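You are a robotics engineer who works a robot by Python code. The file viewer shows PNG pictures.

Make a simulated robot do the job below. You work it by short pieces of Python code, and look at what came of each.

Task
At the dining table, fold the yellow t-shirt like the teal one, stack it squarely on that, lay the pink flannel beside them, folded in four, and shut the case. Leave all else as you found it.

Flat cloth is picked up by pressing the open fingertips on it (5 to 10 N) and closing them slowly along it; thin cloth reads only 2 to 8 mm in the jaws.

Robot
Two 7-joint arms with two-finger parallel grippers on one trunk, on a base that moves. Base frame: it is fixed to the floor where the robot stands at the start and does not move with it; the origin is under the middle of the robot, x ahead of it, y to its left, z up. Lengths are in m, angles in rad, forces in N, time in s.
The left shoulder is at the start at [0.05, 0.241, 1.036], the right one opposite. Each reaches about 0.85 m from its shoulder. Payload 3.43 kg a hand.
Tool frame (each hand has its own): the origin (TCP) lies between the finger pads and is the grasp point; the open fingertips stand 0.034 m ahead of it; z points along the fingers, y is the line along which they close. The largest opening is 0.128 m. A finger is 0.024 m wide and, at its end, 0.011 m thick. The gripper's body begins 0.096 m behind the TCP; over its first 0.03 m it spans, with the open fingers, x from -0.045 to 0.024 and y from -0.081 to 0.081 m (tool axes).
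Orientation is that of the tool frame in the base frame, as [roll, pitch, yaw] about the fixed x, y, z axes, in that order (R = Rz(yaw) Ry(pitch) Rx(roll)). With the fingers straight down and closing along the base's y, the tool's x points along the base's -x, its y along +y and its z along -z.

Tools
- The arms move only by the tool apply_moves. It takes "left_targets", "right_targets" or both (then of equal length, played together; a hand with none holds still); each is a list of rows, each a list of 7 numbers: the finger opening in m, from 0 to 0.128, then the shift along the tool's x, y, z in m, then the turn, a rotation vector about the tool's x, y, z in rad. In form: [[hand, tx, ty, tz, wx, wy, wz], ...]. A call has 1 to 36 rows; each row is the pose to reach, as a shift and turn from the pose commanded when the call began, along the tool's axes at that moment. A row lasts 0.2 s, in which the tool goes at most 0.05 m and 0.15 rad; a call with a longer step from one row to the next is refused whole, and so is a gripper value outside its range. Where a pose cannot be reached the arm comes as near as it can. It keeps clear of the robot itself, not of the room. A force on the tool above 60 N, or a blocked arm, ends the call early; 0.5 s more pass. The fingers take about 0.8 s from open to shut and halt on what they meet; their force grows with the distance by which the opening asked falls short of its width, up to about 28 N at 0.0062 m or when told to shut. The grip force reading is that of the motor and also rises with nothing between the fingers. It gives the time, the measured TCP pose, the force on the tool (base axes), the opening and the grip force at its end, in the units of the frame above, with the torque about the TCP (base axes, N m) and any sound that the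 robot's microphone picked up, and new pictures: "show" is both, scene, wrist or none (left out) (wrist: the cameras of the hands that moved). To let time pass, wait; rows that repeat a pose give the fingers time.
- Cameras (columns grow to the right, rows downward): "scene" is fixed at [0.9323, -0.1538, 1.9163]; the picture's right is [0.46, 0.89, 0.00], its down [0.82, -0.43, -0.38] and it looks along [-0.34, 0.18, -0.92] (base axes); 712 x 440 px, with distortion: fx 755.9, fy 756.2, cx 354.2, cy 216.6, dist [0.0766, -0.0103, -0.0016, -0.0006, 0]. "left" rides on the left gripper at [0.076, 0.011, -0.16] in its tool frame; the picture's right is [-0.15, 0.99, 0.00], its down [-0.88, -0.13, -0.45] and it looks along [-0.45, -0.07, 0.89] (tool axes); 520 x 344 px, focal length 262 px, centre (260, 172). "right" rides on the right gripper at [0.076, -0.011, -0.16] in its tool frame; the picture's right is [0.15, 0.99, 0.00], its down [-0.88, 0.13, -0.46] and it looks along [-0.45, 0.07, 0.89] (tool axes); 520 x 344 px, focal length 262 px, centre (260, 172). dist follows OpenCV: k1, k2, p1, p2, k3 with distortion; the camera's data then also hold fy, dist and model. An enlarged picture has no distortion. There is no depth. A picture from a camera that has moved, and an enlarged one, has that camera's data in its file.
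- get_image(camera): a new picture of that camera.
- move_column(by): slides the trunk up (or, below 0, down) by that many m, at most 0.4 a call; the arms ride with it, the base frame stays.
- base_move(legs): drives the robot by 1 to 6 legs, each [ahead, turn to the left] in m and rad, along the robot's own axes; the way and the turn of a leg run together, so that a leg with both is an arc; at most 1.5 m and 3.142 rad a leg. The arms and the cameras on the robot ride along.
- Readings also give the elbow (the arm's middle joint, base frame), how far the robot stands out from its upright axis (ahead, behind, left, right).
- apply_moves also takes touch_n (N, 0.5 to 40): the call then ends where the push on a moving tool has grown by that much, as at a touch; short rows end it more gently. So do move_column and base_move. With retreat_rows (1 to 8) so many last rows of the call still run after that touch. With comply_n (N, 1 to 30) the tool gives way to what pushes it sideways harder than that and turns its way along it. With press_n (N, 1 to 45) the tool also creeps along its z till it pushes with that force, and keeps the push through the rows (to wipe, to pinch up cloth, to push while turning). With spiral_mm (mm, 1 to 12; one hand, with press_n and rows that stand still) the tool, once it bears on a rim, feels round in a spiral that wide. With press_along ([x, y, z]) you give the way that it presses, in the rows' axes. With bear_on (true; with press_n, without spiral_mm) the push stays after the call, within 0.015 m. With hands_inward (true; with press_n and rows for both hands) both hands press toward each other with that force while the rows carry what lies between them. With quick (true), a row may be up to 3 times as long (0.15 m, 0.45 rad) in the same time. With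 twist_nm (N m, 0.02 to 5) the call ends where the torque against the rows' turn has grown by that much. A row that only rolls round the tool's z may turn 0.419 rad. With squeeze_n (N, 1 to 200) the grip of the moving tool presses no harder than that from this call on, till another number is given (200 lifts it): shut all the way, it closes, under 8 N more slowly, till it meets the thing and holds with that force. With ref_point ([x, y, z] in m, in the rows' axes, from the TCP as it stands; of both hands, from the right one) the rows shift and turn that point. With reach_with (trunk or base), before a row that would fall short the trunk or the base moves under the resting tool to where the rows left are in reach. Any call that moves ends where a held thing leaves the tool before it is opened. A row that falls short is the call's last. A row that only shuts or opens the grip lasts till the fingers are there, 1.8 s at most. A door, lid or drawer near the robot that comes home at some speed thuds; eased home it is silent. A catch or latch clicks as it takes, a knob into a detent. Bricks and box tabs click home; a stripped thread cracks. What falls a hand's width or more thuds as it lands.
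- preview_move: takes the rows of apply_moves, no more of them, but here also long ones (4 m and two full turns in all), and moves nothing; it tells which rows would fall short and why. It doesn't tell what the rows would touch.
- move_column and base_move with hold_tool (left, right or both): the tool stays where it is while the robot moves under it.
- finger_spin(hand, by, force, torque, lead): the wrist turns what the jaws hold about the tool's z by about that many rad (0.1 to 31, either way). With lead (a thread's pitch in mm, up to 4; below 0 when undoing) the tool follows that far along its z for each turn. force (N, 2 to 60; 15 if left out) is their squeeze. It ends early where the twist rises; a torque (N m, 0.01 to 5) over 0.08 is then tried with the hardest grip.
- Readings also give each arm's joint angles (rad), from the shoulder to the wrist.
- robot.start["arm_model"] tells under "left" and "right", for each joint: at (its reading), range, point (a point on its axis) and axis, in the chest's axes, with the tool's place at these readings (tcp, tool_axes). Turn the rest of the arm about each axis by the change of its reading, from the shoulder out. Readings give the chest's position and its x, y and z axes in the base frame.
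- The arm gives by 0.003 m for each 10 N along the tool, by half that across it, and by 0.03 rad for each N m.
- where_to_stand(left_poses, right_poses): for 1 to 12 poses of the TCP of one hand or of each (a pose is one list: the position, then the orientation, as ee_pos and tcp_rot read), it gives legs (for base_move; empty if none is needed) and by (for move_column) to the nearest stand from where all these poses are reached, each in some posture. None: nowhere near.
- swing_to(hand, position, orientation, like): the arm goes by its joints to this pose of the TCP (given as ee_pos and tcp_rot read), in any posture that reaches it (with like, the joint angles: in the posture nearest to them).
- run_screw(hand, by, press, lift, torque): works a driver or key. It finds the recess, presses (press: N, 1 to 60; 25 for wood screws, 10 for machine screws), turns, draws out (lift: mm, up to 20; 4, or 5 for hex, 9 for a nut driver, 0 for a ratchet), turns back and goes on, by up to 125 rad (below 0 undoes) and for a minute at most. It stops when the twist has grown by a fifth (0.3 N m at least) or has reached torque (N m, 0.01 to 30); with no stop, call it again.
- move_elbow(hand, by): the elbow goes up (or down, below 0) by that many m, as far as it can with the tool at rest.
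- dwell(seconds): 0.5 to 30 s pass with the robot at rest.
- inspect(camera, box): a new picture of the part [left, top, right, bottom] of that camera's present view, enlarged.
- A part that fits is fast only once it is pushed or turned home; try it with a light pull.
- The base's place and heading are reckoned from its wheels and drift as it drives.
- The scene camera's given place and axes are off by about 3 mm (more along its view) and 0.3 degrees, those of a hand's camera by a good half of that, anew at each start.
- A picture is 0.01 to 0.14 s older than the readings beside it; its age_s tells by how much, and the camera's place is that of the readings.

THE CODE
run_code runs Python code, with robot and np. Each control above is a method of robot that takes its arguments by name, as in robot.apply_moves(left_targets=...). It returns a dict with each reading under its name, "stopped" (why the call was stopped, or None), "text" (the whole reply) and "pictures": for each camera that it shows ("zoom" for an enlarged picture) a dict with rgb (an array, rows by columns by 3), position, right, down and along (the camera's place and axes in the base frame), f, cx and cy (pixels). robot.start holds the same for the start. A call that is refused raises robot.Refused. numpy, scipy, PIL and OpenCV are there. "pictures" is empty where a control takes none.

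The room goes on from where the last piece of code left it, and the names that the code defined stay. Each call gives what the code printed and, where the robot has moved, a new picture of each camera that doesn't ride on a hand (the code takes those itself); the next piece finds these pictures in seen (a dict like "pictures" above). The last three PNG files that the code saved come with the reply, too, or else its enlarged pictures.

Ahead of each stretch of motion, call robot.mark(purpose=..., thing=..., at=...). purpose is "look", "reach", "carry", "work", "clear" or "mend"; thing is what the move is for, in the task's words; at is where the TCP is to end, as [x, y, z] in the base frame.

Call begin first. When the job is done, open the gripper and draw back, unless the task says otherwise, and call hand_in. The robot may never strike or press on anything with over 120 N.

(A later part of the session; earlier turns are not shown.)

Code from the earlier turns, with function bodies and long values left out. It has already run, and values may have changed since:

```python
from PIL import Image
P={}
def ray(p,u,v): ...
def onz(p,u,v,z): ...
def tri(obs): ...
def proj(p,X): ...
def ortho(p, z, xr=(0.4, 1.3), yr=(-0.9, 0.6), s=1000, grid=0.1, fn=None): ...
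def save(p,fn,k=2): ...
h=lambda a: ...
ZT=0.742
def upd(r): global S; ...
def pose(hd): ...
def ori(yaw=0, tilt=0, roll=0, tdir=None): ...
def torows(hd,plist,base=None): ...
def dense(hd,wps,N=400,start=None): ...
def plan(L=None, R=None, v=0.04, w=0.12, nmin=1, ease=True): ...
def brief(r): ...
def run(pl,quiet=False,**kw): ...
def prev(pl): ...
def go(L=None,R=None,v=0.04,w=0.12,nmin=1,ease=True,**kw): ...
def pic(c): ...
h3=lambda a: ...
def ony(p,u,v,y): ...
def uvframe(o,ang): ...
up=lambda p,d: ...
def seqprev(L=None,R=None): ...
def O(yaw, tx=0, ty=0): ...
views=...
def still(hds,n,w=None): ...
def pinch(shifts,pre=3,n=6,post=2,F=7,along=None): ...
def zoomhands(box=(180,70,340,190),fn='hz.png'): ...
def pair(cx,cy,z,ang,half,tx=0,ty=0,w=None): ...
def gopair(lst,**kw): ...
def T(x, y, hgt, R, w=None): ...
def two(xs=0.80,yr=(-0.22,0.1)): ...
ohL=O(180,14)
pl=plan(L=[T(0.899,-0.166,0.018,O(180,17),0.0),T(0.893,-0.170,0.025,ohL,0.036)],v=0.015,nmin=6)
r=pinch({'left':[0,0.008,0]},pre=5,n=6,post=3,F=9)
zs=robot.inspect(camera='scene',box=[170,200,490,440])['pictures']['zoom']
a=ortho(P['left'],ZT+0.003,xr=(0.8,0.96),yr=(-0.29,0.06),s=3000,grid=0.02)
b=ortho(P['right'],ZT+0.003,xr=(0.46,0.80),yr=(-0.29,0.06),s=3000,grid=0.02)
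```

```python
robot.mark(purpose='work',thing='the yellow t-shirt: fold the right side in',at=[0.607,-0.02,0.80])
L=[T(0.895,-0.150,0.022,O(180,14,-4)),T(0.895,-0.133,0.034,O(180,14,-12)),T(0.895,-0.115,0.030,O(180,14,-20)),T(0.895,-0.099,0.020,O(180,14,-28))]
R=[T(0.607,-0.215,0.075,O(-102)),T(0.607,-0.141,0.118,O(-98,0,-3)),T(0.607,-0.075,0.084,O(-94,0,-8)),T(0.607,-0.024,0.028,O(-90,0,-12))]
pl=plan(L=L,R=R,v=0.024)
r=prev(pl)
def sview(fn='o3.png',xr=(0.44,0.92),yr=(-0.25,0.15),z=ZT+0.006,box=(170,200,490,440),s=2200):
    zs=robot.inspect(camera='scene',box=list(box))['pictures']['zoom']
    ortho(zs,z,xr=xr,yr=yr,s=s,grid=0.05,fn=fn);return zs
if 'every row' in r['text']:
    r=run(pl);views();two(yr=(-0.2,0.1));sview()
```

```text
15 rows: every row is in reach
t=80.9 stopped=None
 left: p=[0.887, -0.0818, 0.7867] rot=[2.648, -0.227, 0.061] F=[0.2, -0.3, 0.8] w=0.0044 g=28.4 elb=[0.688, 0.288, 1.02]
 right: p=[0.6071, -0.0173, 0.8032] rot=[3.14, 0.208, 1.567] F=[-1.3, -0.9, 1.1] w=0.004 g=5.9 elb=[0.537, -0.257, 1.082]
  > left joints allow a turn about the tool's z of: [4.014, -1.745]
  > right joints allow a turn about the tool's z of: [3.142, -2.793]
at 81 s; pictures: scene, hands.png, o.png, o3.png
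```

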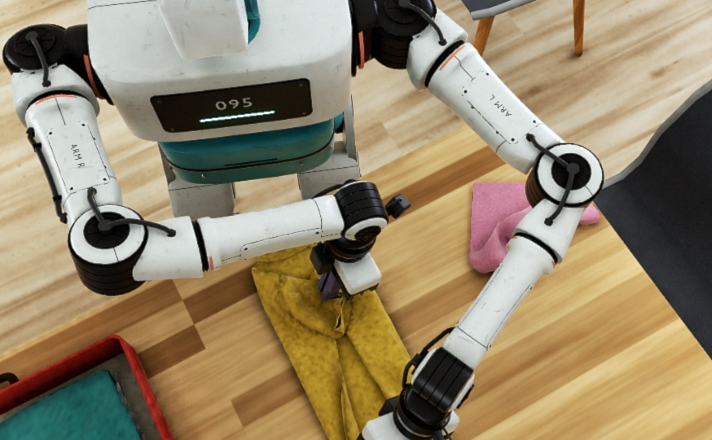

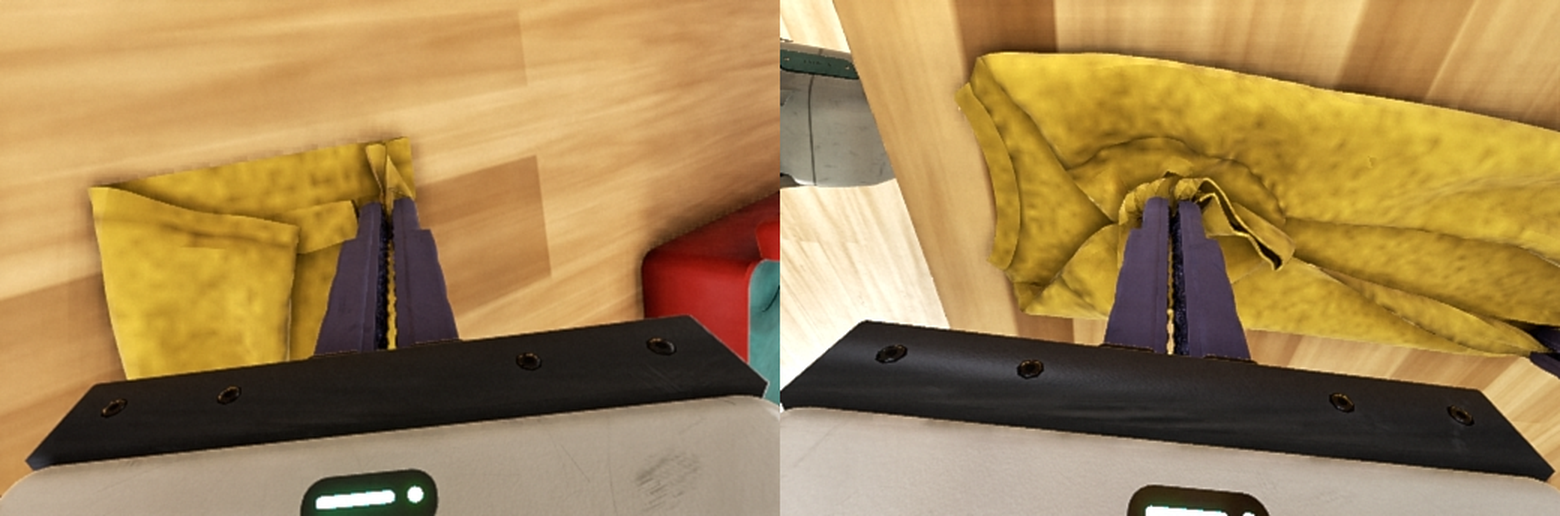

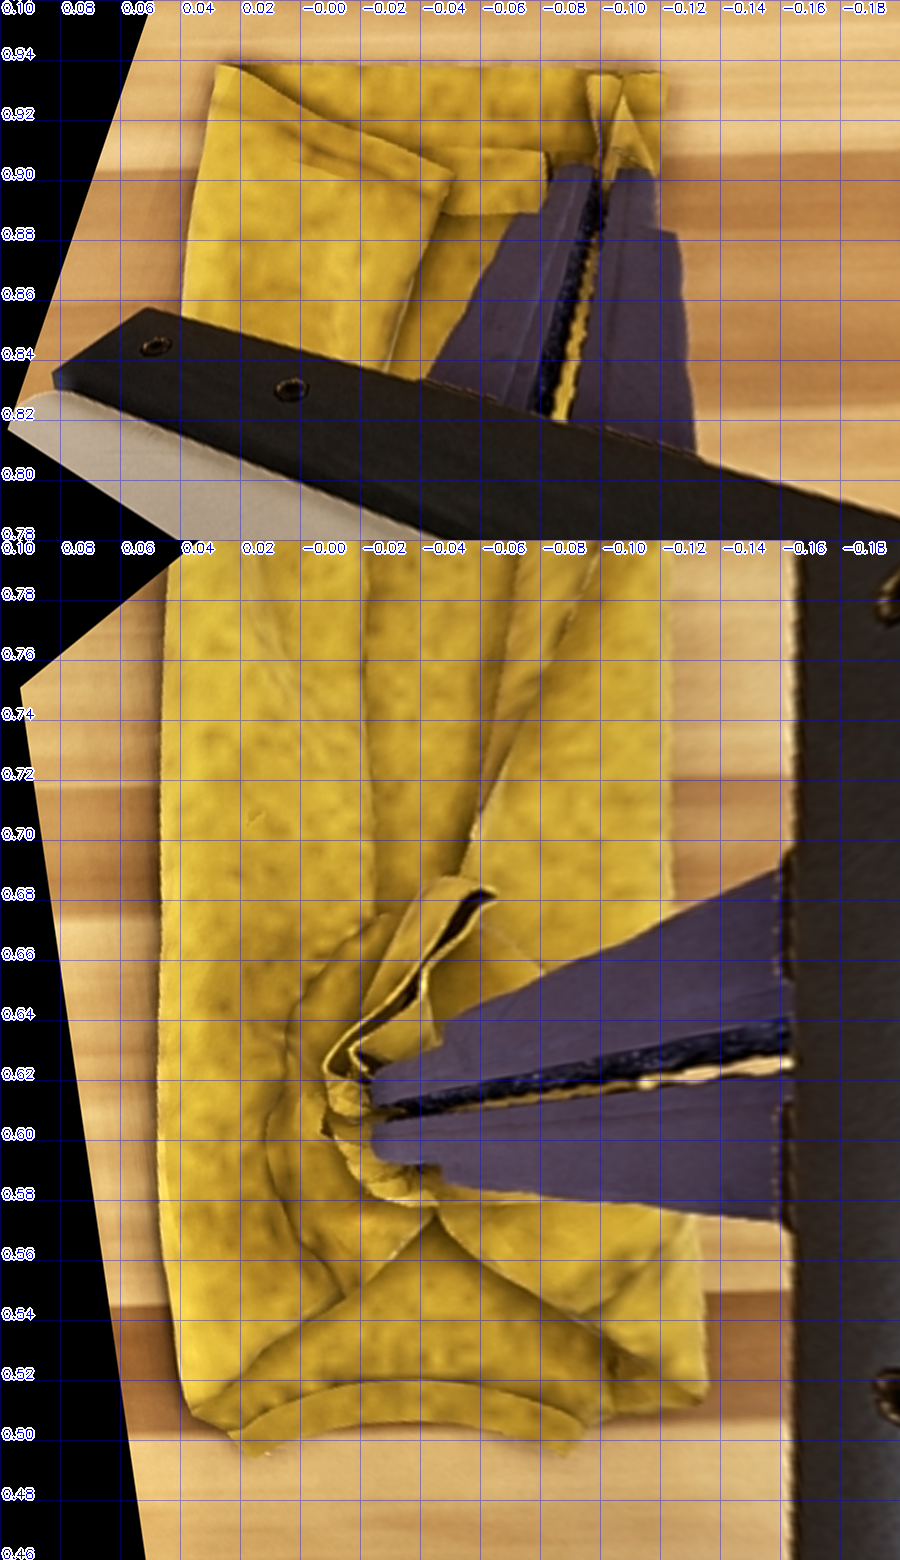

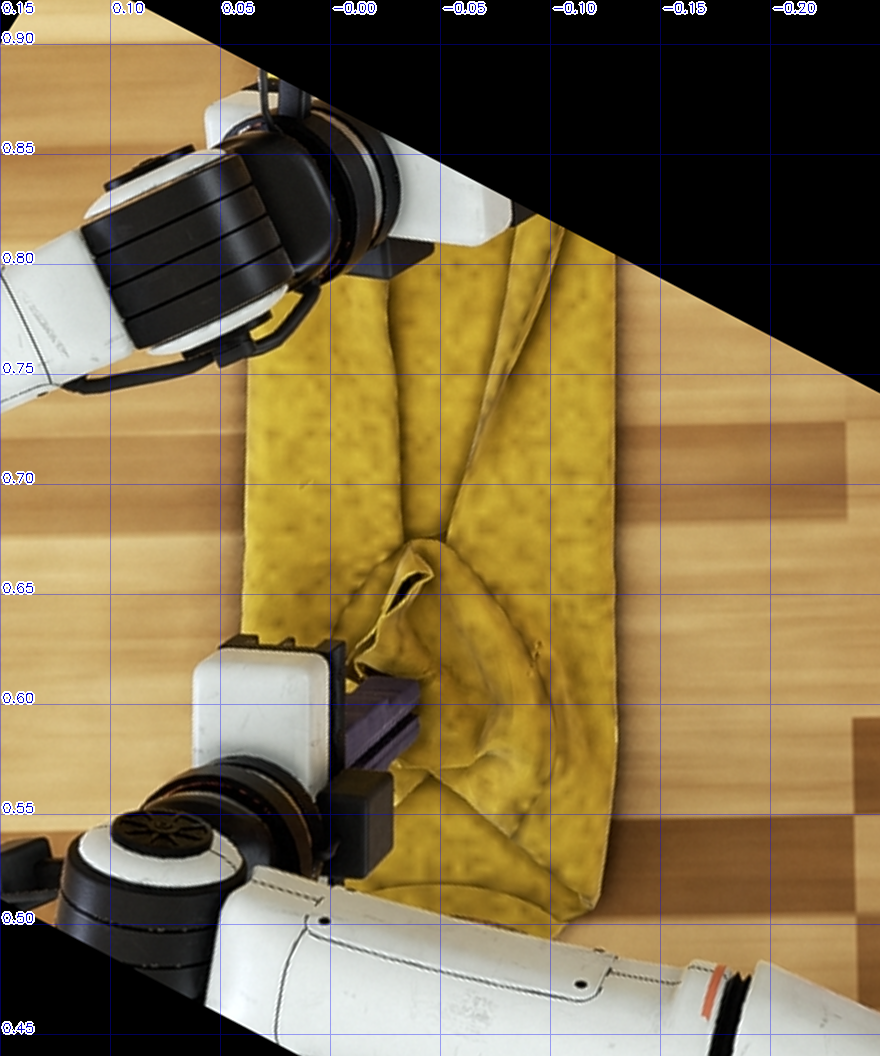

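```python
robot.mark(purpose='clear',thing='the yellow t-shirt',at=[0.88,-0.04,0.86])
r=go(L=[T(0.895,-0.099,0.020,O(180,14,-18),0.034)],R=[T(0.607,-0.024,0.027,O(-90,0,-10),0.016)],nmin=4,quiet=True)
r=go(L=[T(0.895,-0.088,0.016,O(180,14,-5)),T(0.895,-0.056,0.017,O(180,14,0)),T(0.88,-0.04,0.09,O(170,14,0))],
     R=[T(0.609,-0.010,0.024,O(-90,0,-4)),T(0.612,0.016,0.026,O(-90,0,4)),T(0.612,0.0,0.10,O(-90,0,15),0.03)],v=0.022)
views();two(yr=(-0.2,0.1));sview()
```

```text
t=84.8 stopped=None
 left: p=[0.8714, -0.0396, 0.865] rot=[-3.101, -0.243, -0.176] F=[0.9, -2.5, -0.1] w=0.0344 g=0.0 elb=[0.692, 0.236, 1.093]
 right: p=[0.6125, -0.0092, 0.8752] rot=[-3.138, -0.264, 1.572] F=[-1.5, 1.0, 0.6] w=0.0288 g=0.0 elb=[0.518, -0.354, 1.074]
  > left joints allow a turn about the tool's z of: [4.014, -1.92]
  > right joints allow a turn about the tool's z of: [4.189, -2.618]
at 85 s; pictures: scene, hands.png, o.png, o3.png
```

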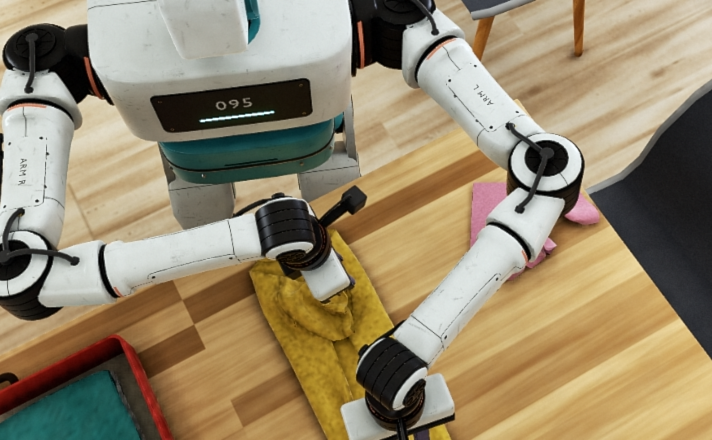

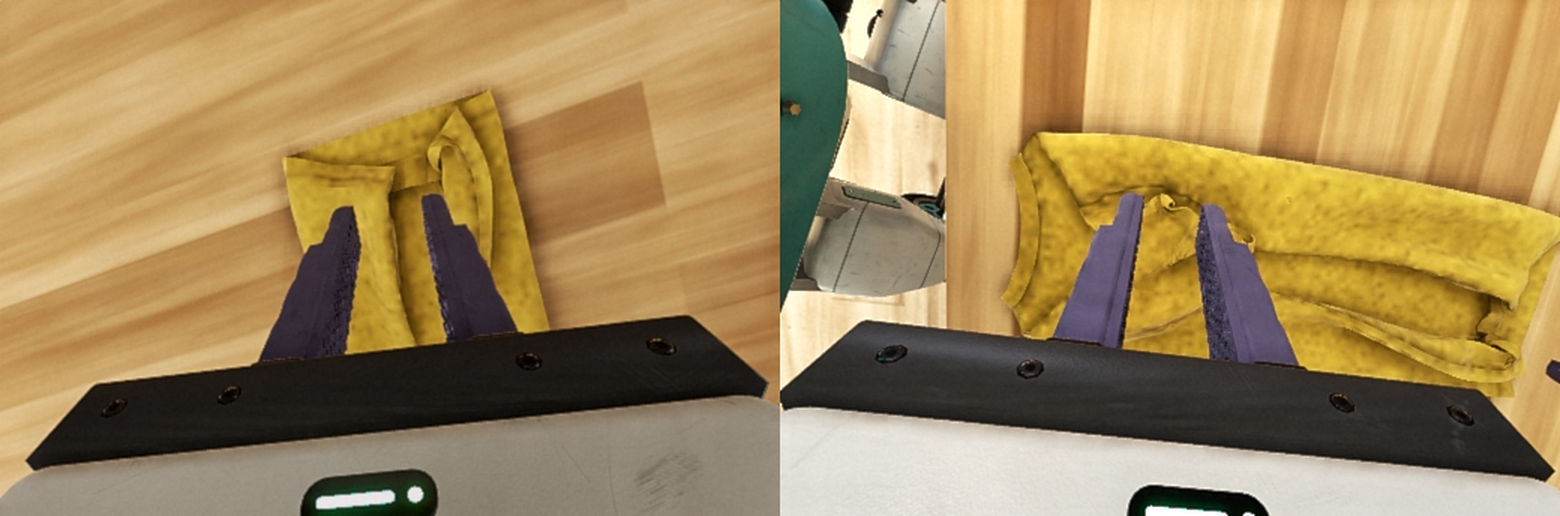

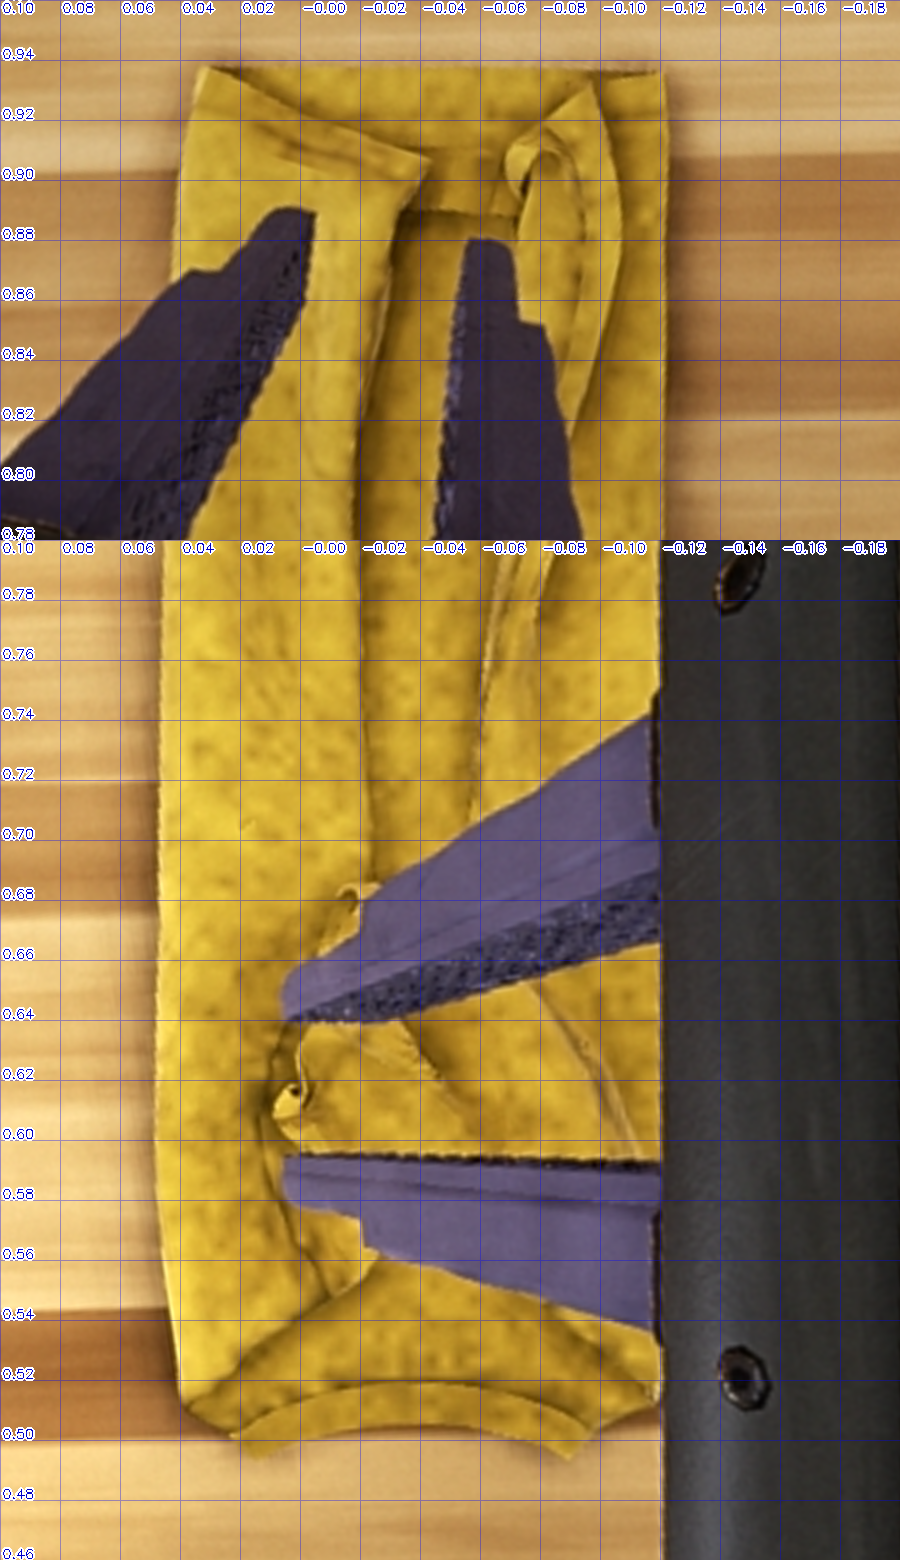

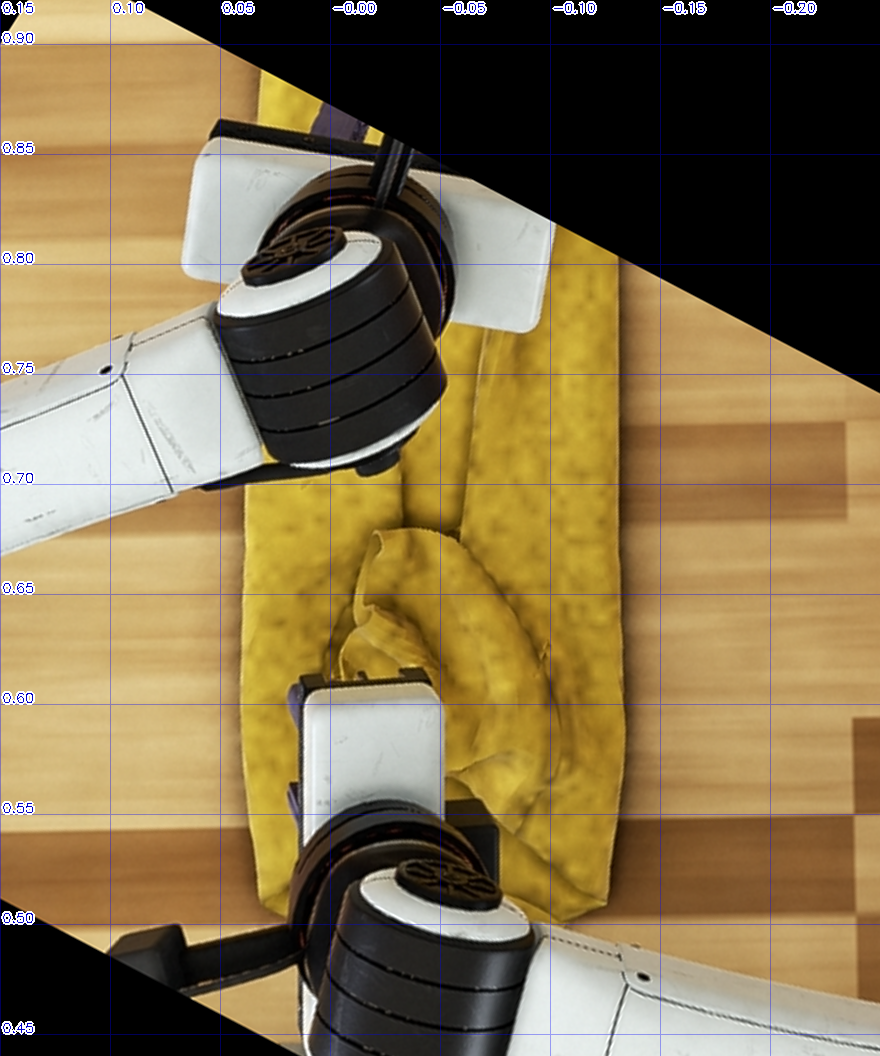

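```python
robot.mark(purpose='reach',thing='the yellow t-shirt: both shoulders',at=[0.533,0.03,0.78])
r=upd(robot.base_move(legs=[[0.0,0.33]]));brief(r);print(r['robot x, y, heading'],r['chest position'])
for t in (12,15,18):
    oL=O(90,0,-t);oR=O(-90,0,t)
    pl=plan(L=[T(0.66,0.12,0.09,O(125,5,-t),0.034),T(0.533,0.020,0.045,oL),T(0.533,0.020,0.005,oL),T(0.55,0.02,0.19,oL),T(0.78,0.02,0.03,O(90,-22,-t))],
        R=[T(0.56,-0.09,0.08,O(-88,0,t),0.034),T(0.533,-0.102,0.045,oR),T(0.533,-0.102,0.005,oR),T(0.55,-0.102,0.19,oR),T(0.78,-0.102,0.03,O(-90,-22,t))],v=0.045,w=0.135)
    print(t);r=prev(pl)
sview()
```

```text
t=86.5 stopped=None
 left: p=[0.8532, 0.1555, 0.8647] rot=[-3.101, -0.241, 0.148] F=[-0.6, -1.3, 0.6] w=0.0344 g=0.0 elb=[0.595, 0.359, 1.093]
 right: p=[0.5971, 0.1034, 0.8747] rot=[-3.138, -0.262, 1.894] F=[-2.1, 1.5, 0.7] w=0.0288 g=0.2 elb=[0.617, -0.253, 1.074]
[0.2598, -0.0029, -0.012] [0.2615, -0.0001, 1.0359]
12
40 rows: every row is in reach
15
40 rows: every row is in reach
18
40 rows: every row is in reach
at 86 s; pictures: scene, o3.png
```

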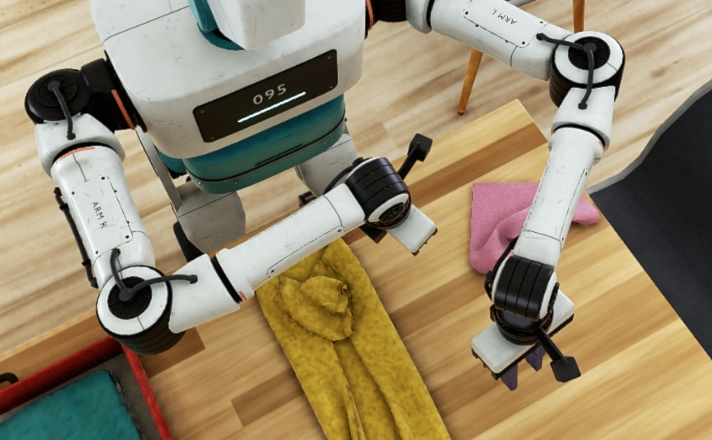

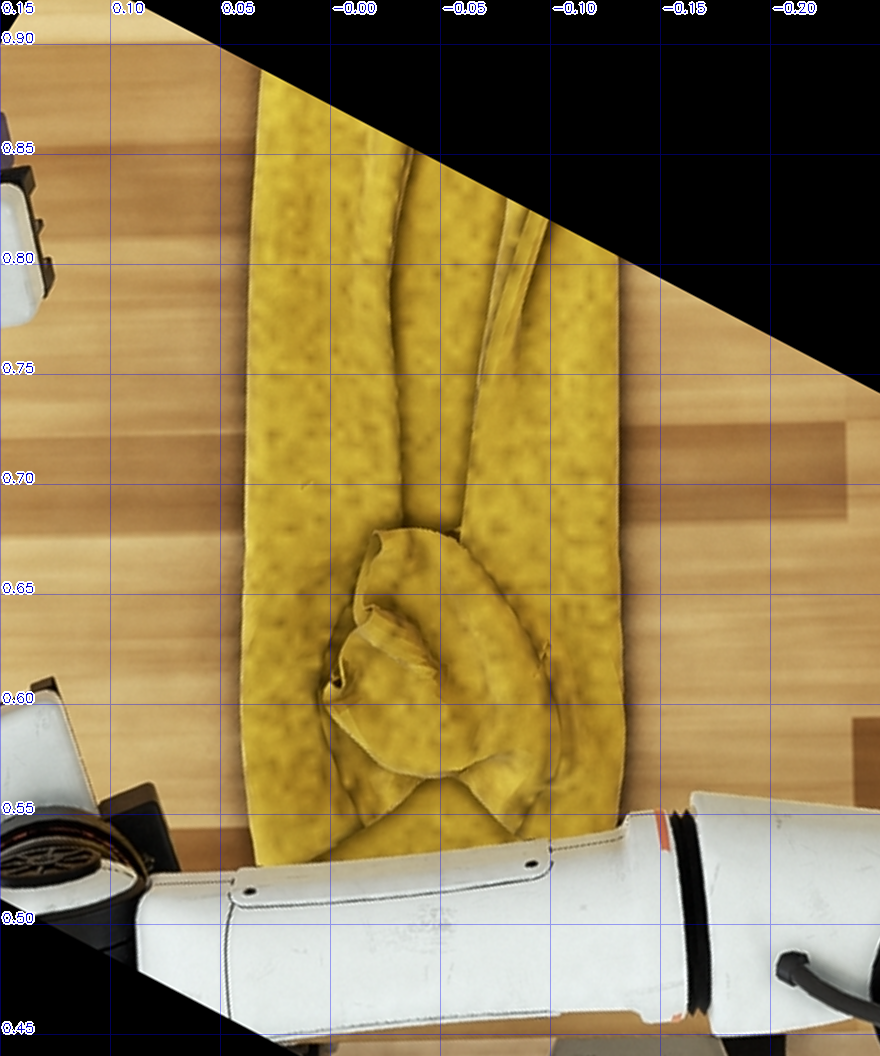

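```python
t=15
oL=O(90,0,-t);oR=O(-90,0,t)
pl=plan(L=[T(0.66,0.12,0.09,O(125,5,-t),0.034),T(0.533,0.020,0.04,oL)],R=[T(0.55,-0.08,0.08,O(-88,0,t),0.034),T(0.533,-0.102,0.04,oR)],v=0.045,w=0.135)
r=run(pl);views()
a=ortho(P['left'],ZT+0.005,xr=(0.46,0.62),yr=(-0.06,0.08),s=4000,grid=0.02)
b=ortho(P['right'],ZT+0.005,xr=(0.46,0.62),yr=(-0.16,-0.02),s=4000,grid=0.02)
Image.fromarray(np.hstack([a,b])).save('o2.png')
```

```text
t=89.8 stopped=None
 left: p=[0.5325, 0.0289, 0.815] rot=[-3.138, -0.26, -1.569] F=[0.8, 0.8, 1.0] w=0.0344 g=0.0 elb=[0.588, 0.384, 1.061]
 right: p=[0.533, -0.111, 0.8152] rot=[3.14, -0.257, 1.576] F=[-0.2, 1.0, 4.3] w=0.0348 g=0.1 elb=[0.519, -0.471, 1.038]
  > left joints allow a turn about the tool's z of: [3.142, -2.618]
  > right joints allow a turn about the tool's z of: [2.967, -2.967]
at 90 s; pictures: scene, hands.png, o2.png
```

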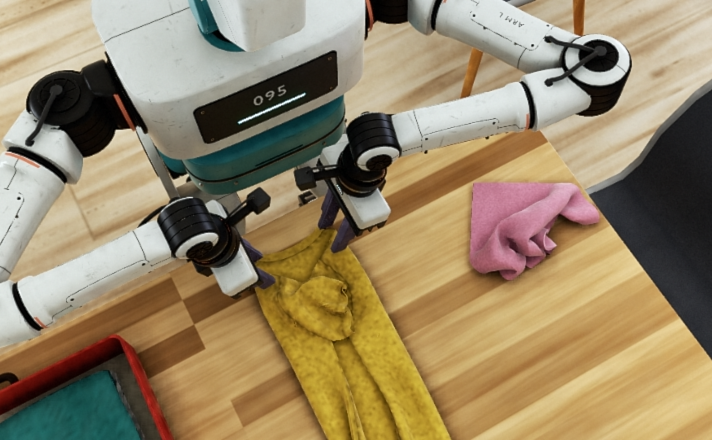

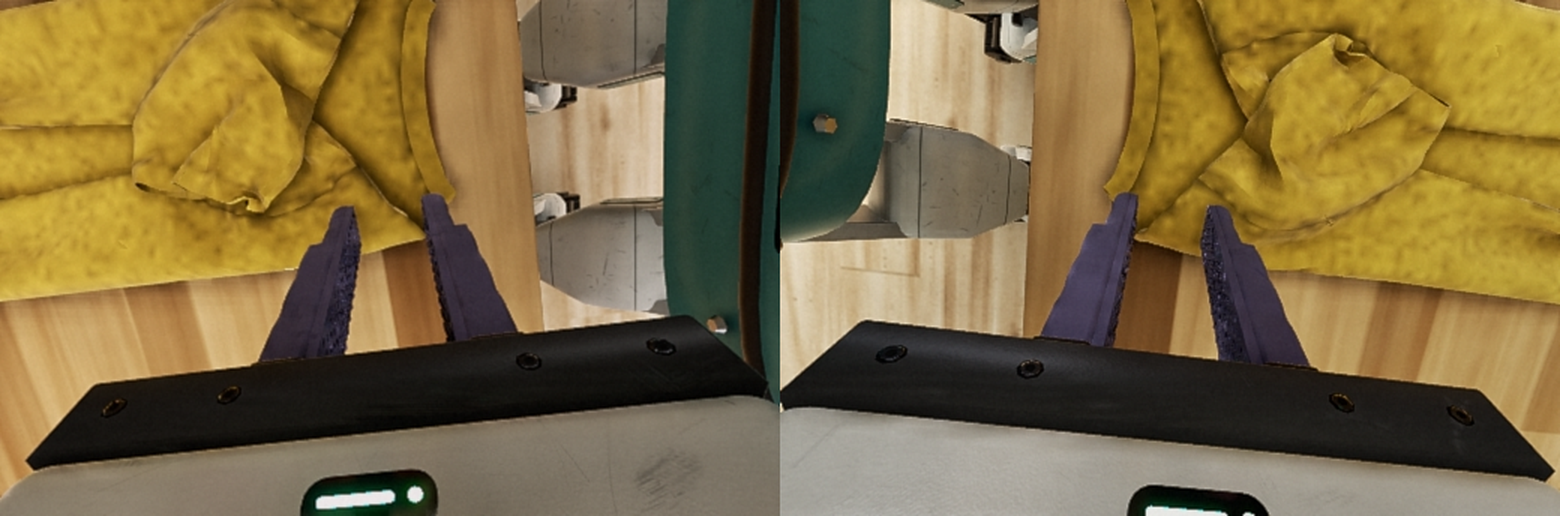

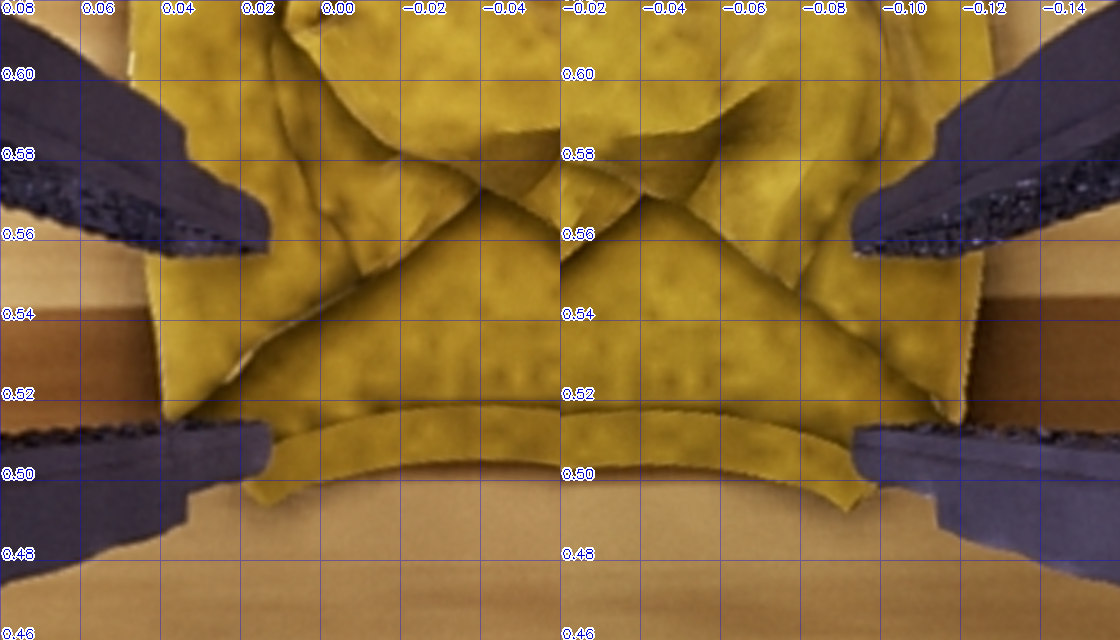

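```python
r=go(L=[T(0.536,0.018,0.007,oL)],R=[T(0.536,-0.100,0.007,oR)],v=0.015,quiet=True)
r=pinch({'left':[0,0,0],'right':[0,0,0]},pre=5,n=6,post=3,F=9)
views();zoomhands()
```

```text
t=95.9 stopped=None
 left: p=[0.5364, 0.0246, 0.7793] rot=[3.138, -0.265, -1.576] F=[-1.5, -0.3, 9.3] w=0.0028 g=28.7 elb=[0.591, 0.381, 1.037]
 right: p=[0.5366, -0.1068, 0.779] rot=[3.136, -0.271, 1.569] F=[0.0, 0.6, 8.0] w=0.0032 g=27.9 elb=[0.519, -0.47, 1.016]
  > left joints allow a turn about the tool's z of: [3.316, -2.793]
  > right joints allow a turn about the tool's z of: [2.967, -2.967]
at 96 s; pictures: scene, hands.png, hz.png
```

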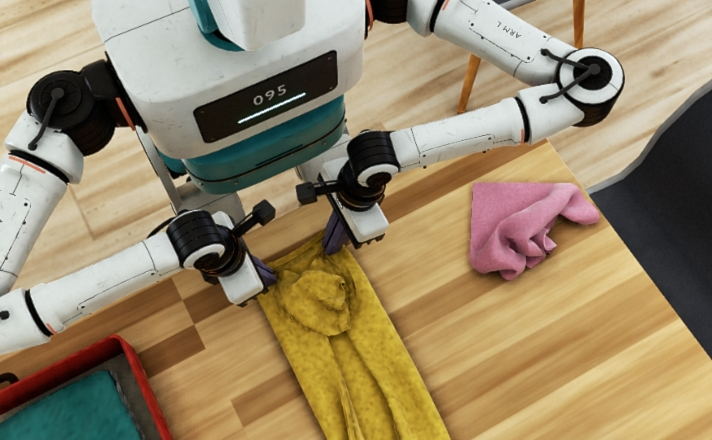

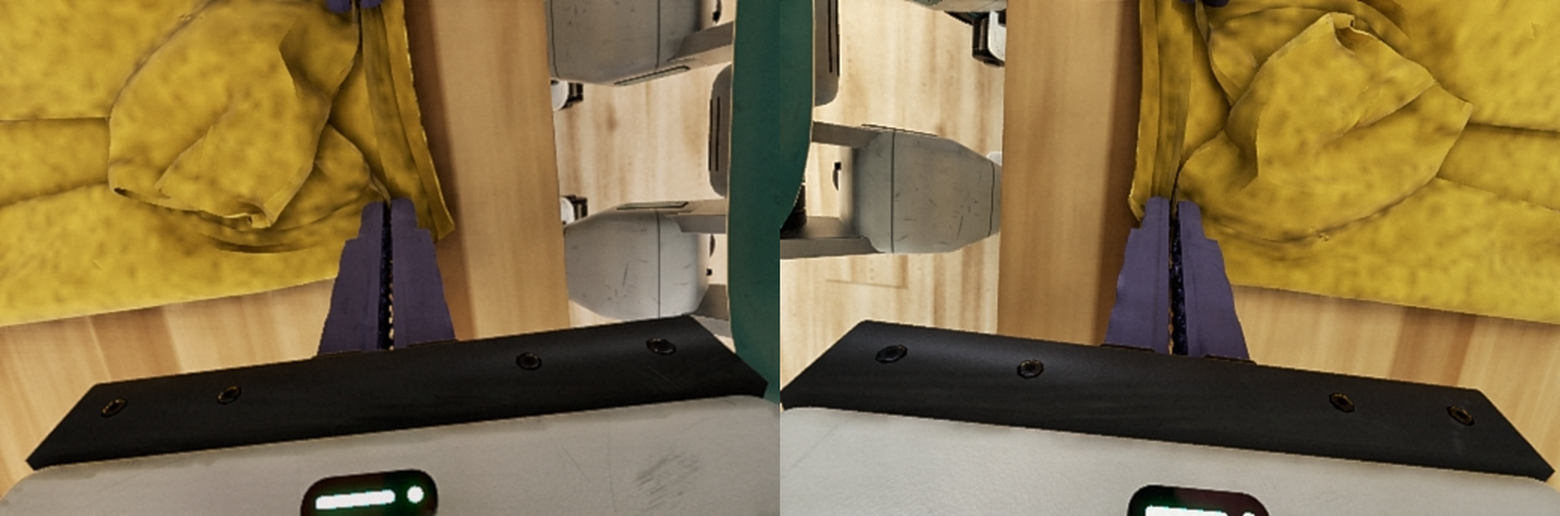

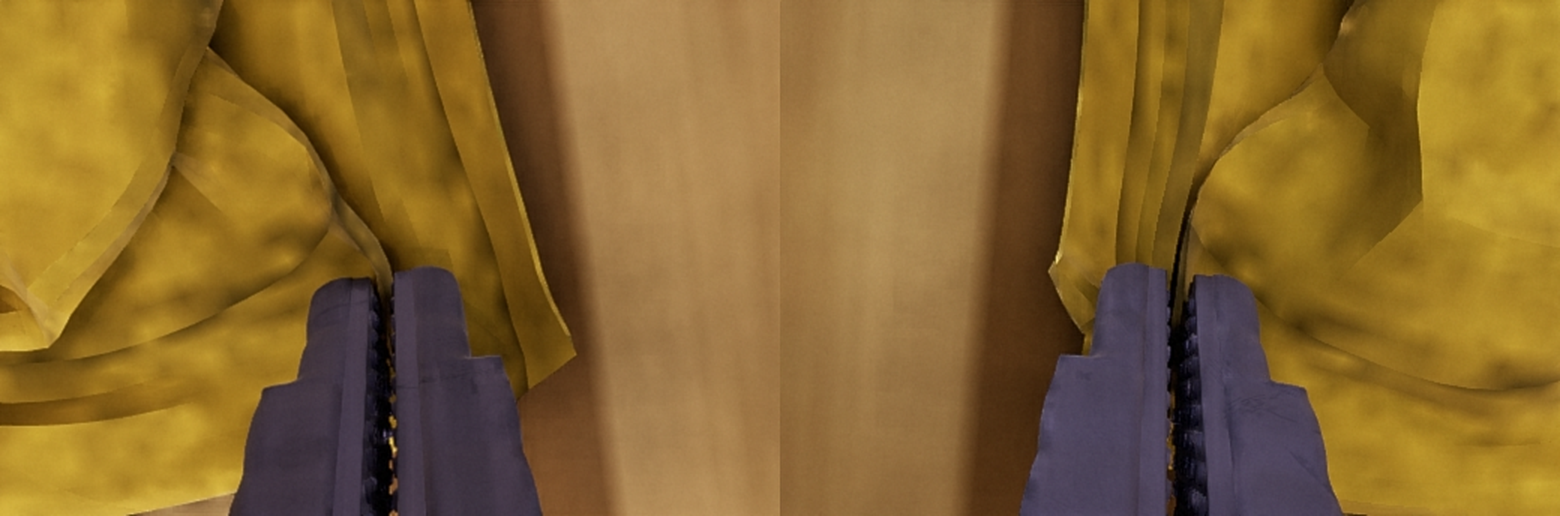

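```python
robot.mark(purpose='work',thing='the yellow t-shirt: fold it in half',at=[0.60,0.027,0.965])
def tp(x,hg,tx=0,t=15,w=None,cy=-0.041,half=0.0585):
    return T(x,cy+half,hg,O(90,tx,-t),w),T(x,cy-half,hg,O(-90,tx,t),w)
r=gopair([tp(0.54,0.08),tp(0.555,0.185,-3),tp(0.60,0.19,-8)],v=0.028)
views();zs=sview();save(zs,'z0.png',2)
```

```text
t=98.3 stopped=None
 left: p=[0.604, 0.0271, 0.9616] rot=[3.002, -0.26, -1.55] F=[-1.0, -1.3, -0.3] w=0.0028 g=28.0 elb=[0.584, 0.374, 1.111]
 right: p=[0.6053, -0.1072, 0.9605] rot=[-2.99, -0.257, 1.548] F=[-2.4, -1.0, 1.0] w=0.0032 g=28.1 elb=[0.543, -0.437, 1.096]
  > left joints allow a turn about the tool's z of: [2.967, -4.014]
  > right joints allow a turn about the tool's z of: [3.84, -2.793]
at 99 s; pictures: scene, hands.png, o3.png, z0.png
```

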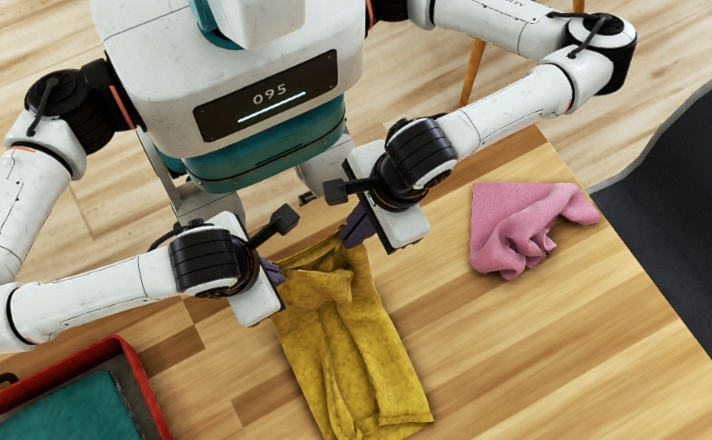

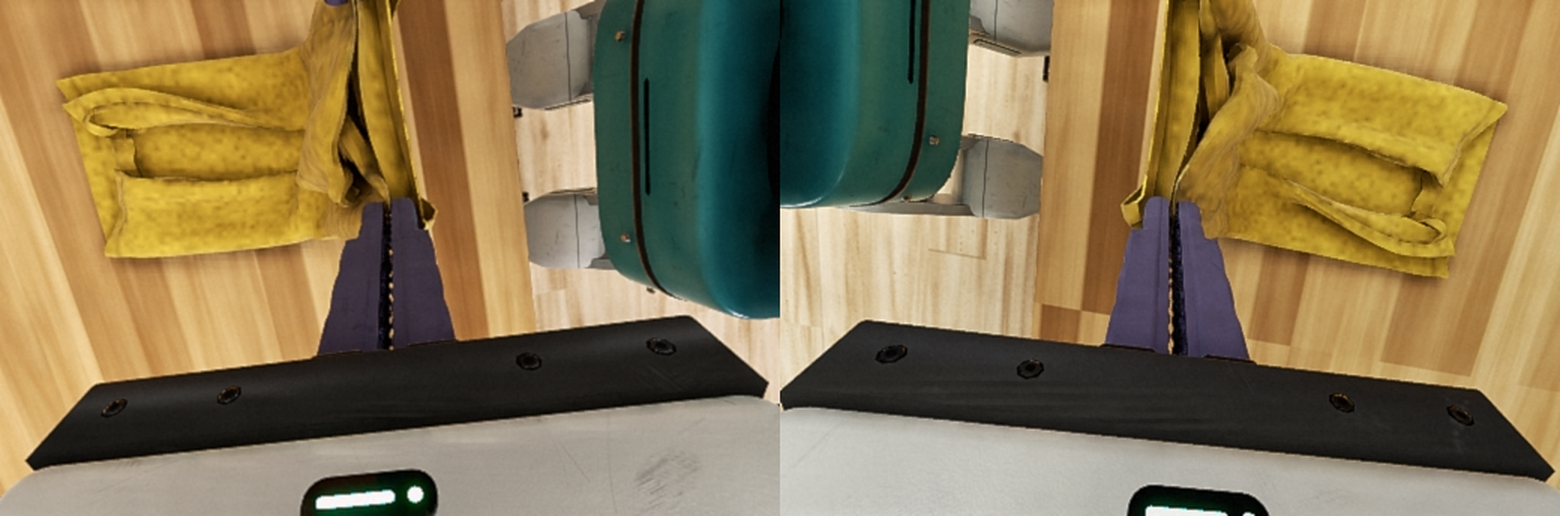

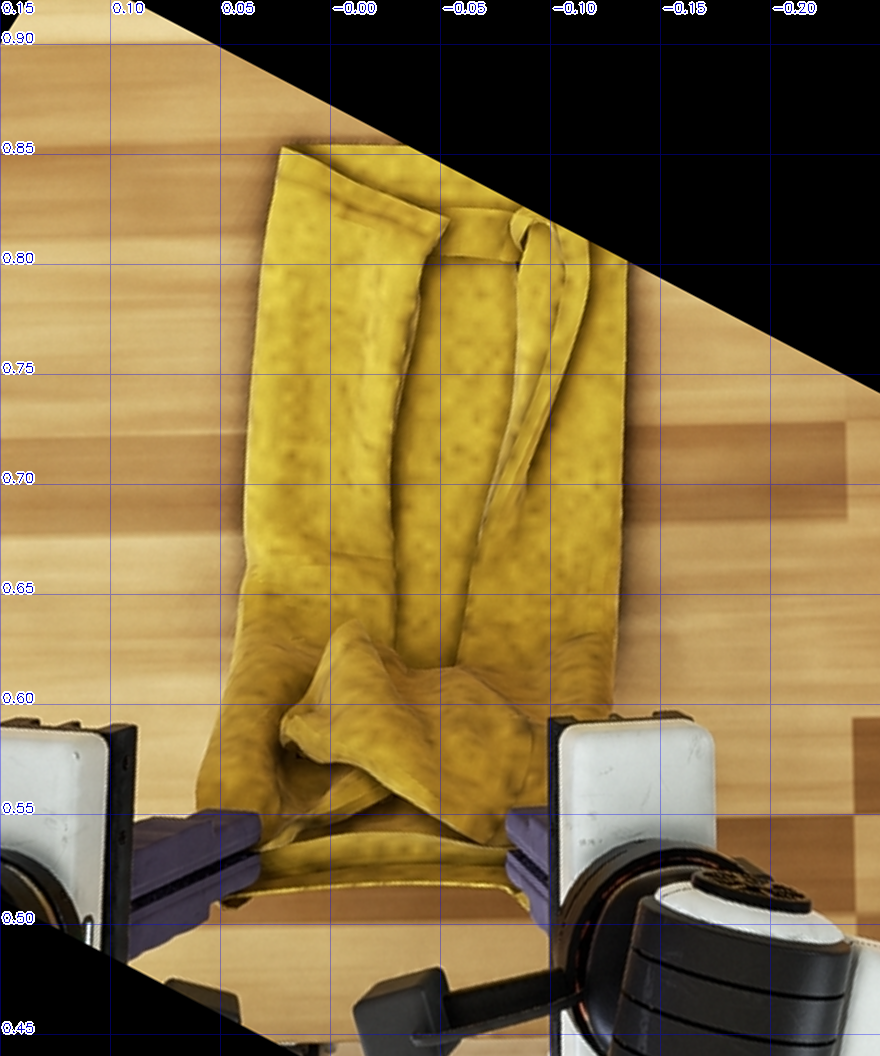

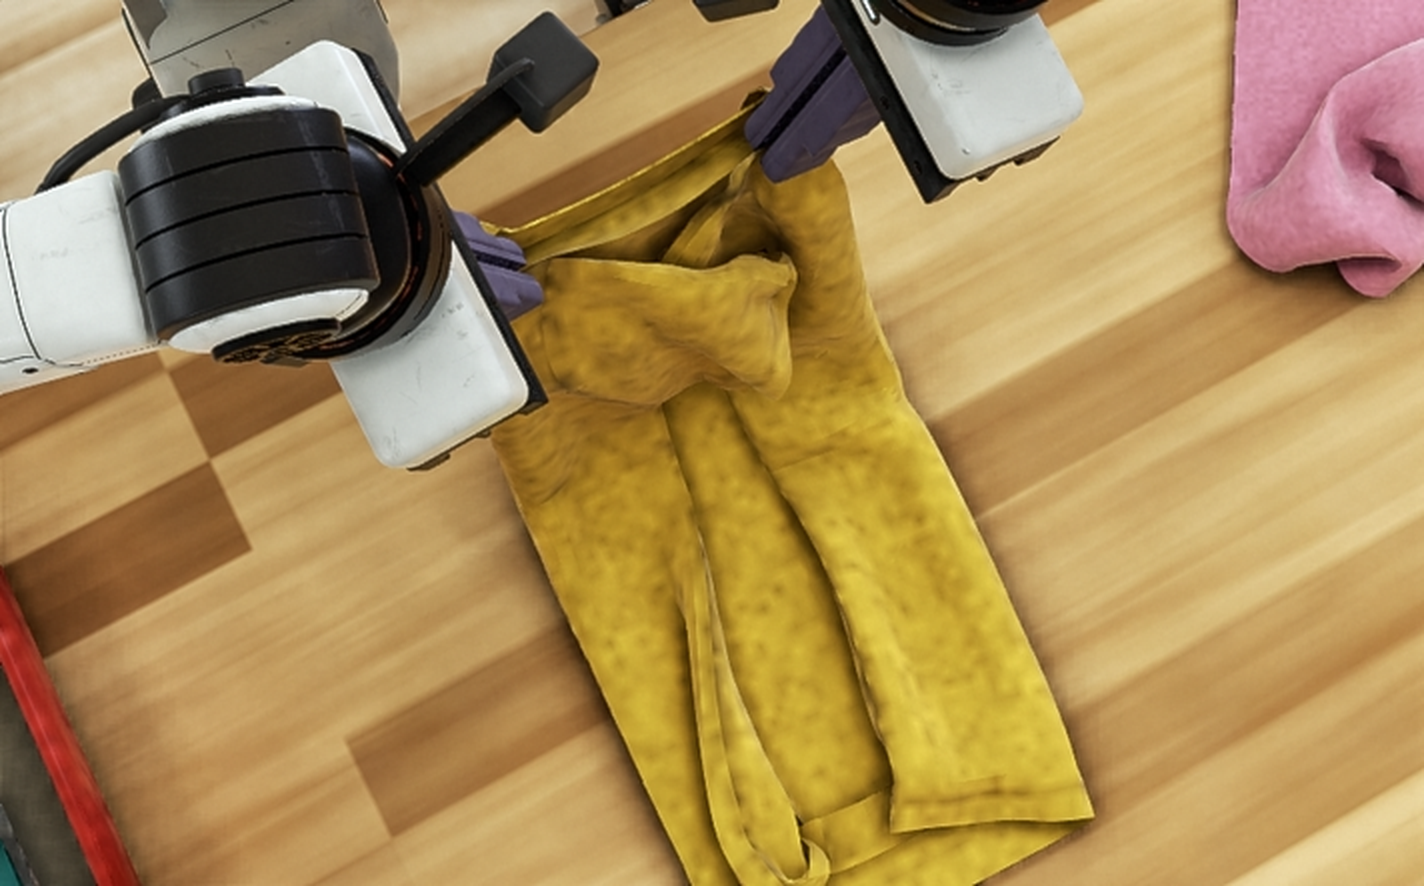

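```python
robot.mark(purpose='work',thing='the yellow t-shirt: fold it in half',at=[0.82,0.02,0.803])
lst=[tp(0.66,0.176,-14,cy=-0.042),tp(0.735,0.122,-18,cy=-0.044),tp(0.79,0.062,-16,cy=-0.046),tp(0.812,0.030,-14,cy=-0.047)]
pl=plan(L=[a for a,b in lst],R=[b for a,b in lst],v=0.026)
r=prev(pl)
def both(xr,yr,z=ZT+0.012,s=2600,fn='o.png'):
    a=ortho(P['left'],z,xr=xr,yr=yr,s=s,grid=0.02);b=ortho(P['right'],z,xr=xr,yr=yr,s=s,grid=0.02)
    Image.fromarray(np.hstack([a,b])).save(fn)
if 'every row' in r['text']:
    r=run(pl);views();both((0.6,0.9),(-0.17,0.09));zs=sview()
```

```text
12 rows: every row is in reach
t=101.5 stopped=None
 left: p=[0.8203, 0.0208, 0.8027] rot=[2.889, -0.262, -1.532] F=[-0.4, -1.5, 1.0] w=0.0028 g=28.0 elb=[0.624, 0.244, 1.025]
 right: p=[0.82, -0.1146, 0.8045] rot=[-2.897, -0.257, 1.541] F=[-2.0, -0.3, 3.2] w=0.0032 g=27.7 elb=[0.61, -0.316, 1.022]
  > left joints allow a turn about the tool's z of: [2.094, -4.014]
  > right joints allow a turn about the tool's z of: [4.014, -1.92]
at 102 s; pictures: scene, hands.png, o.png, o3.png
```

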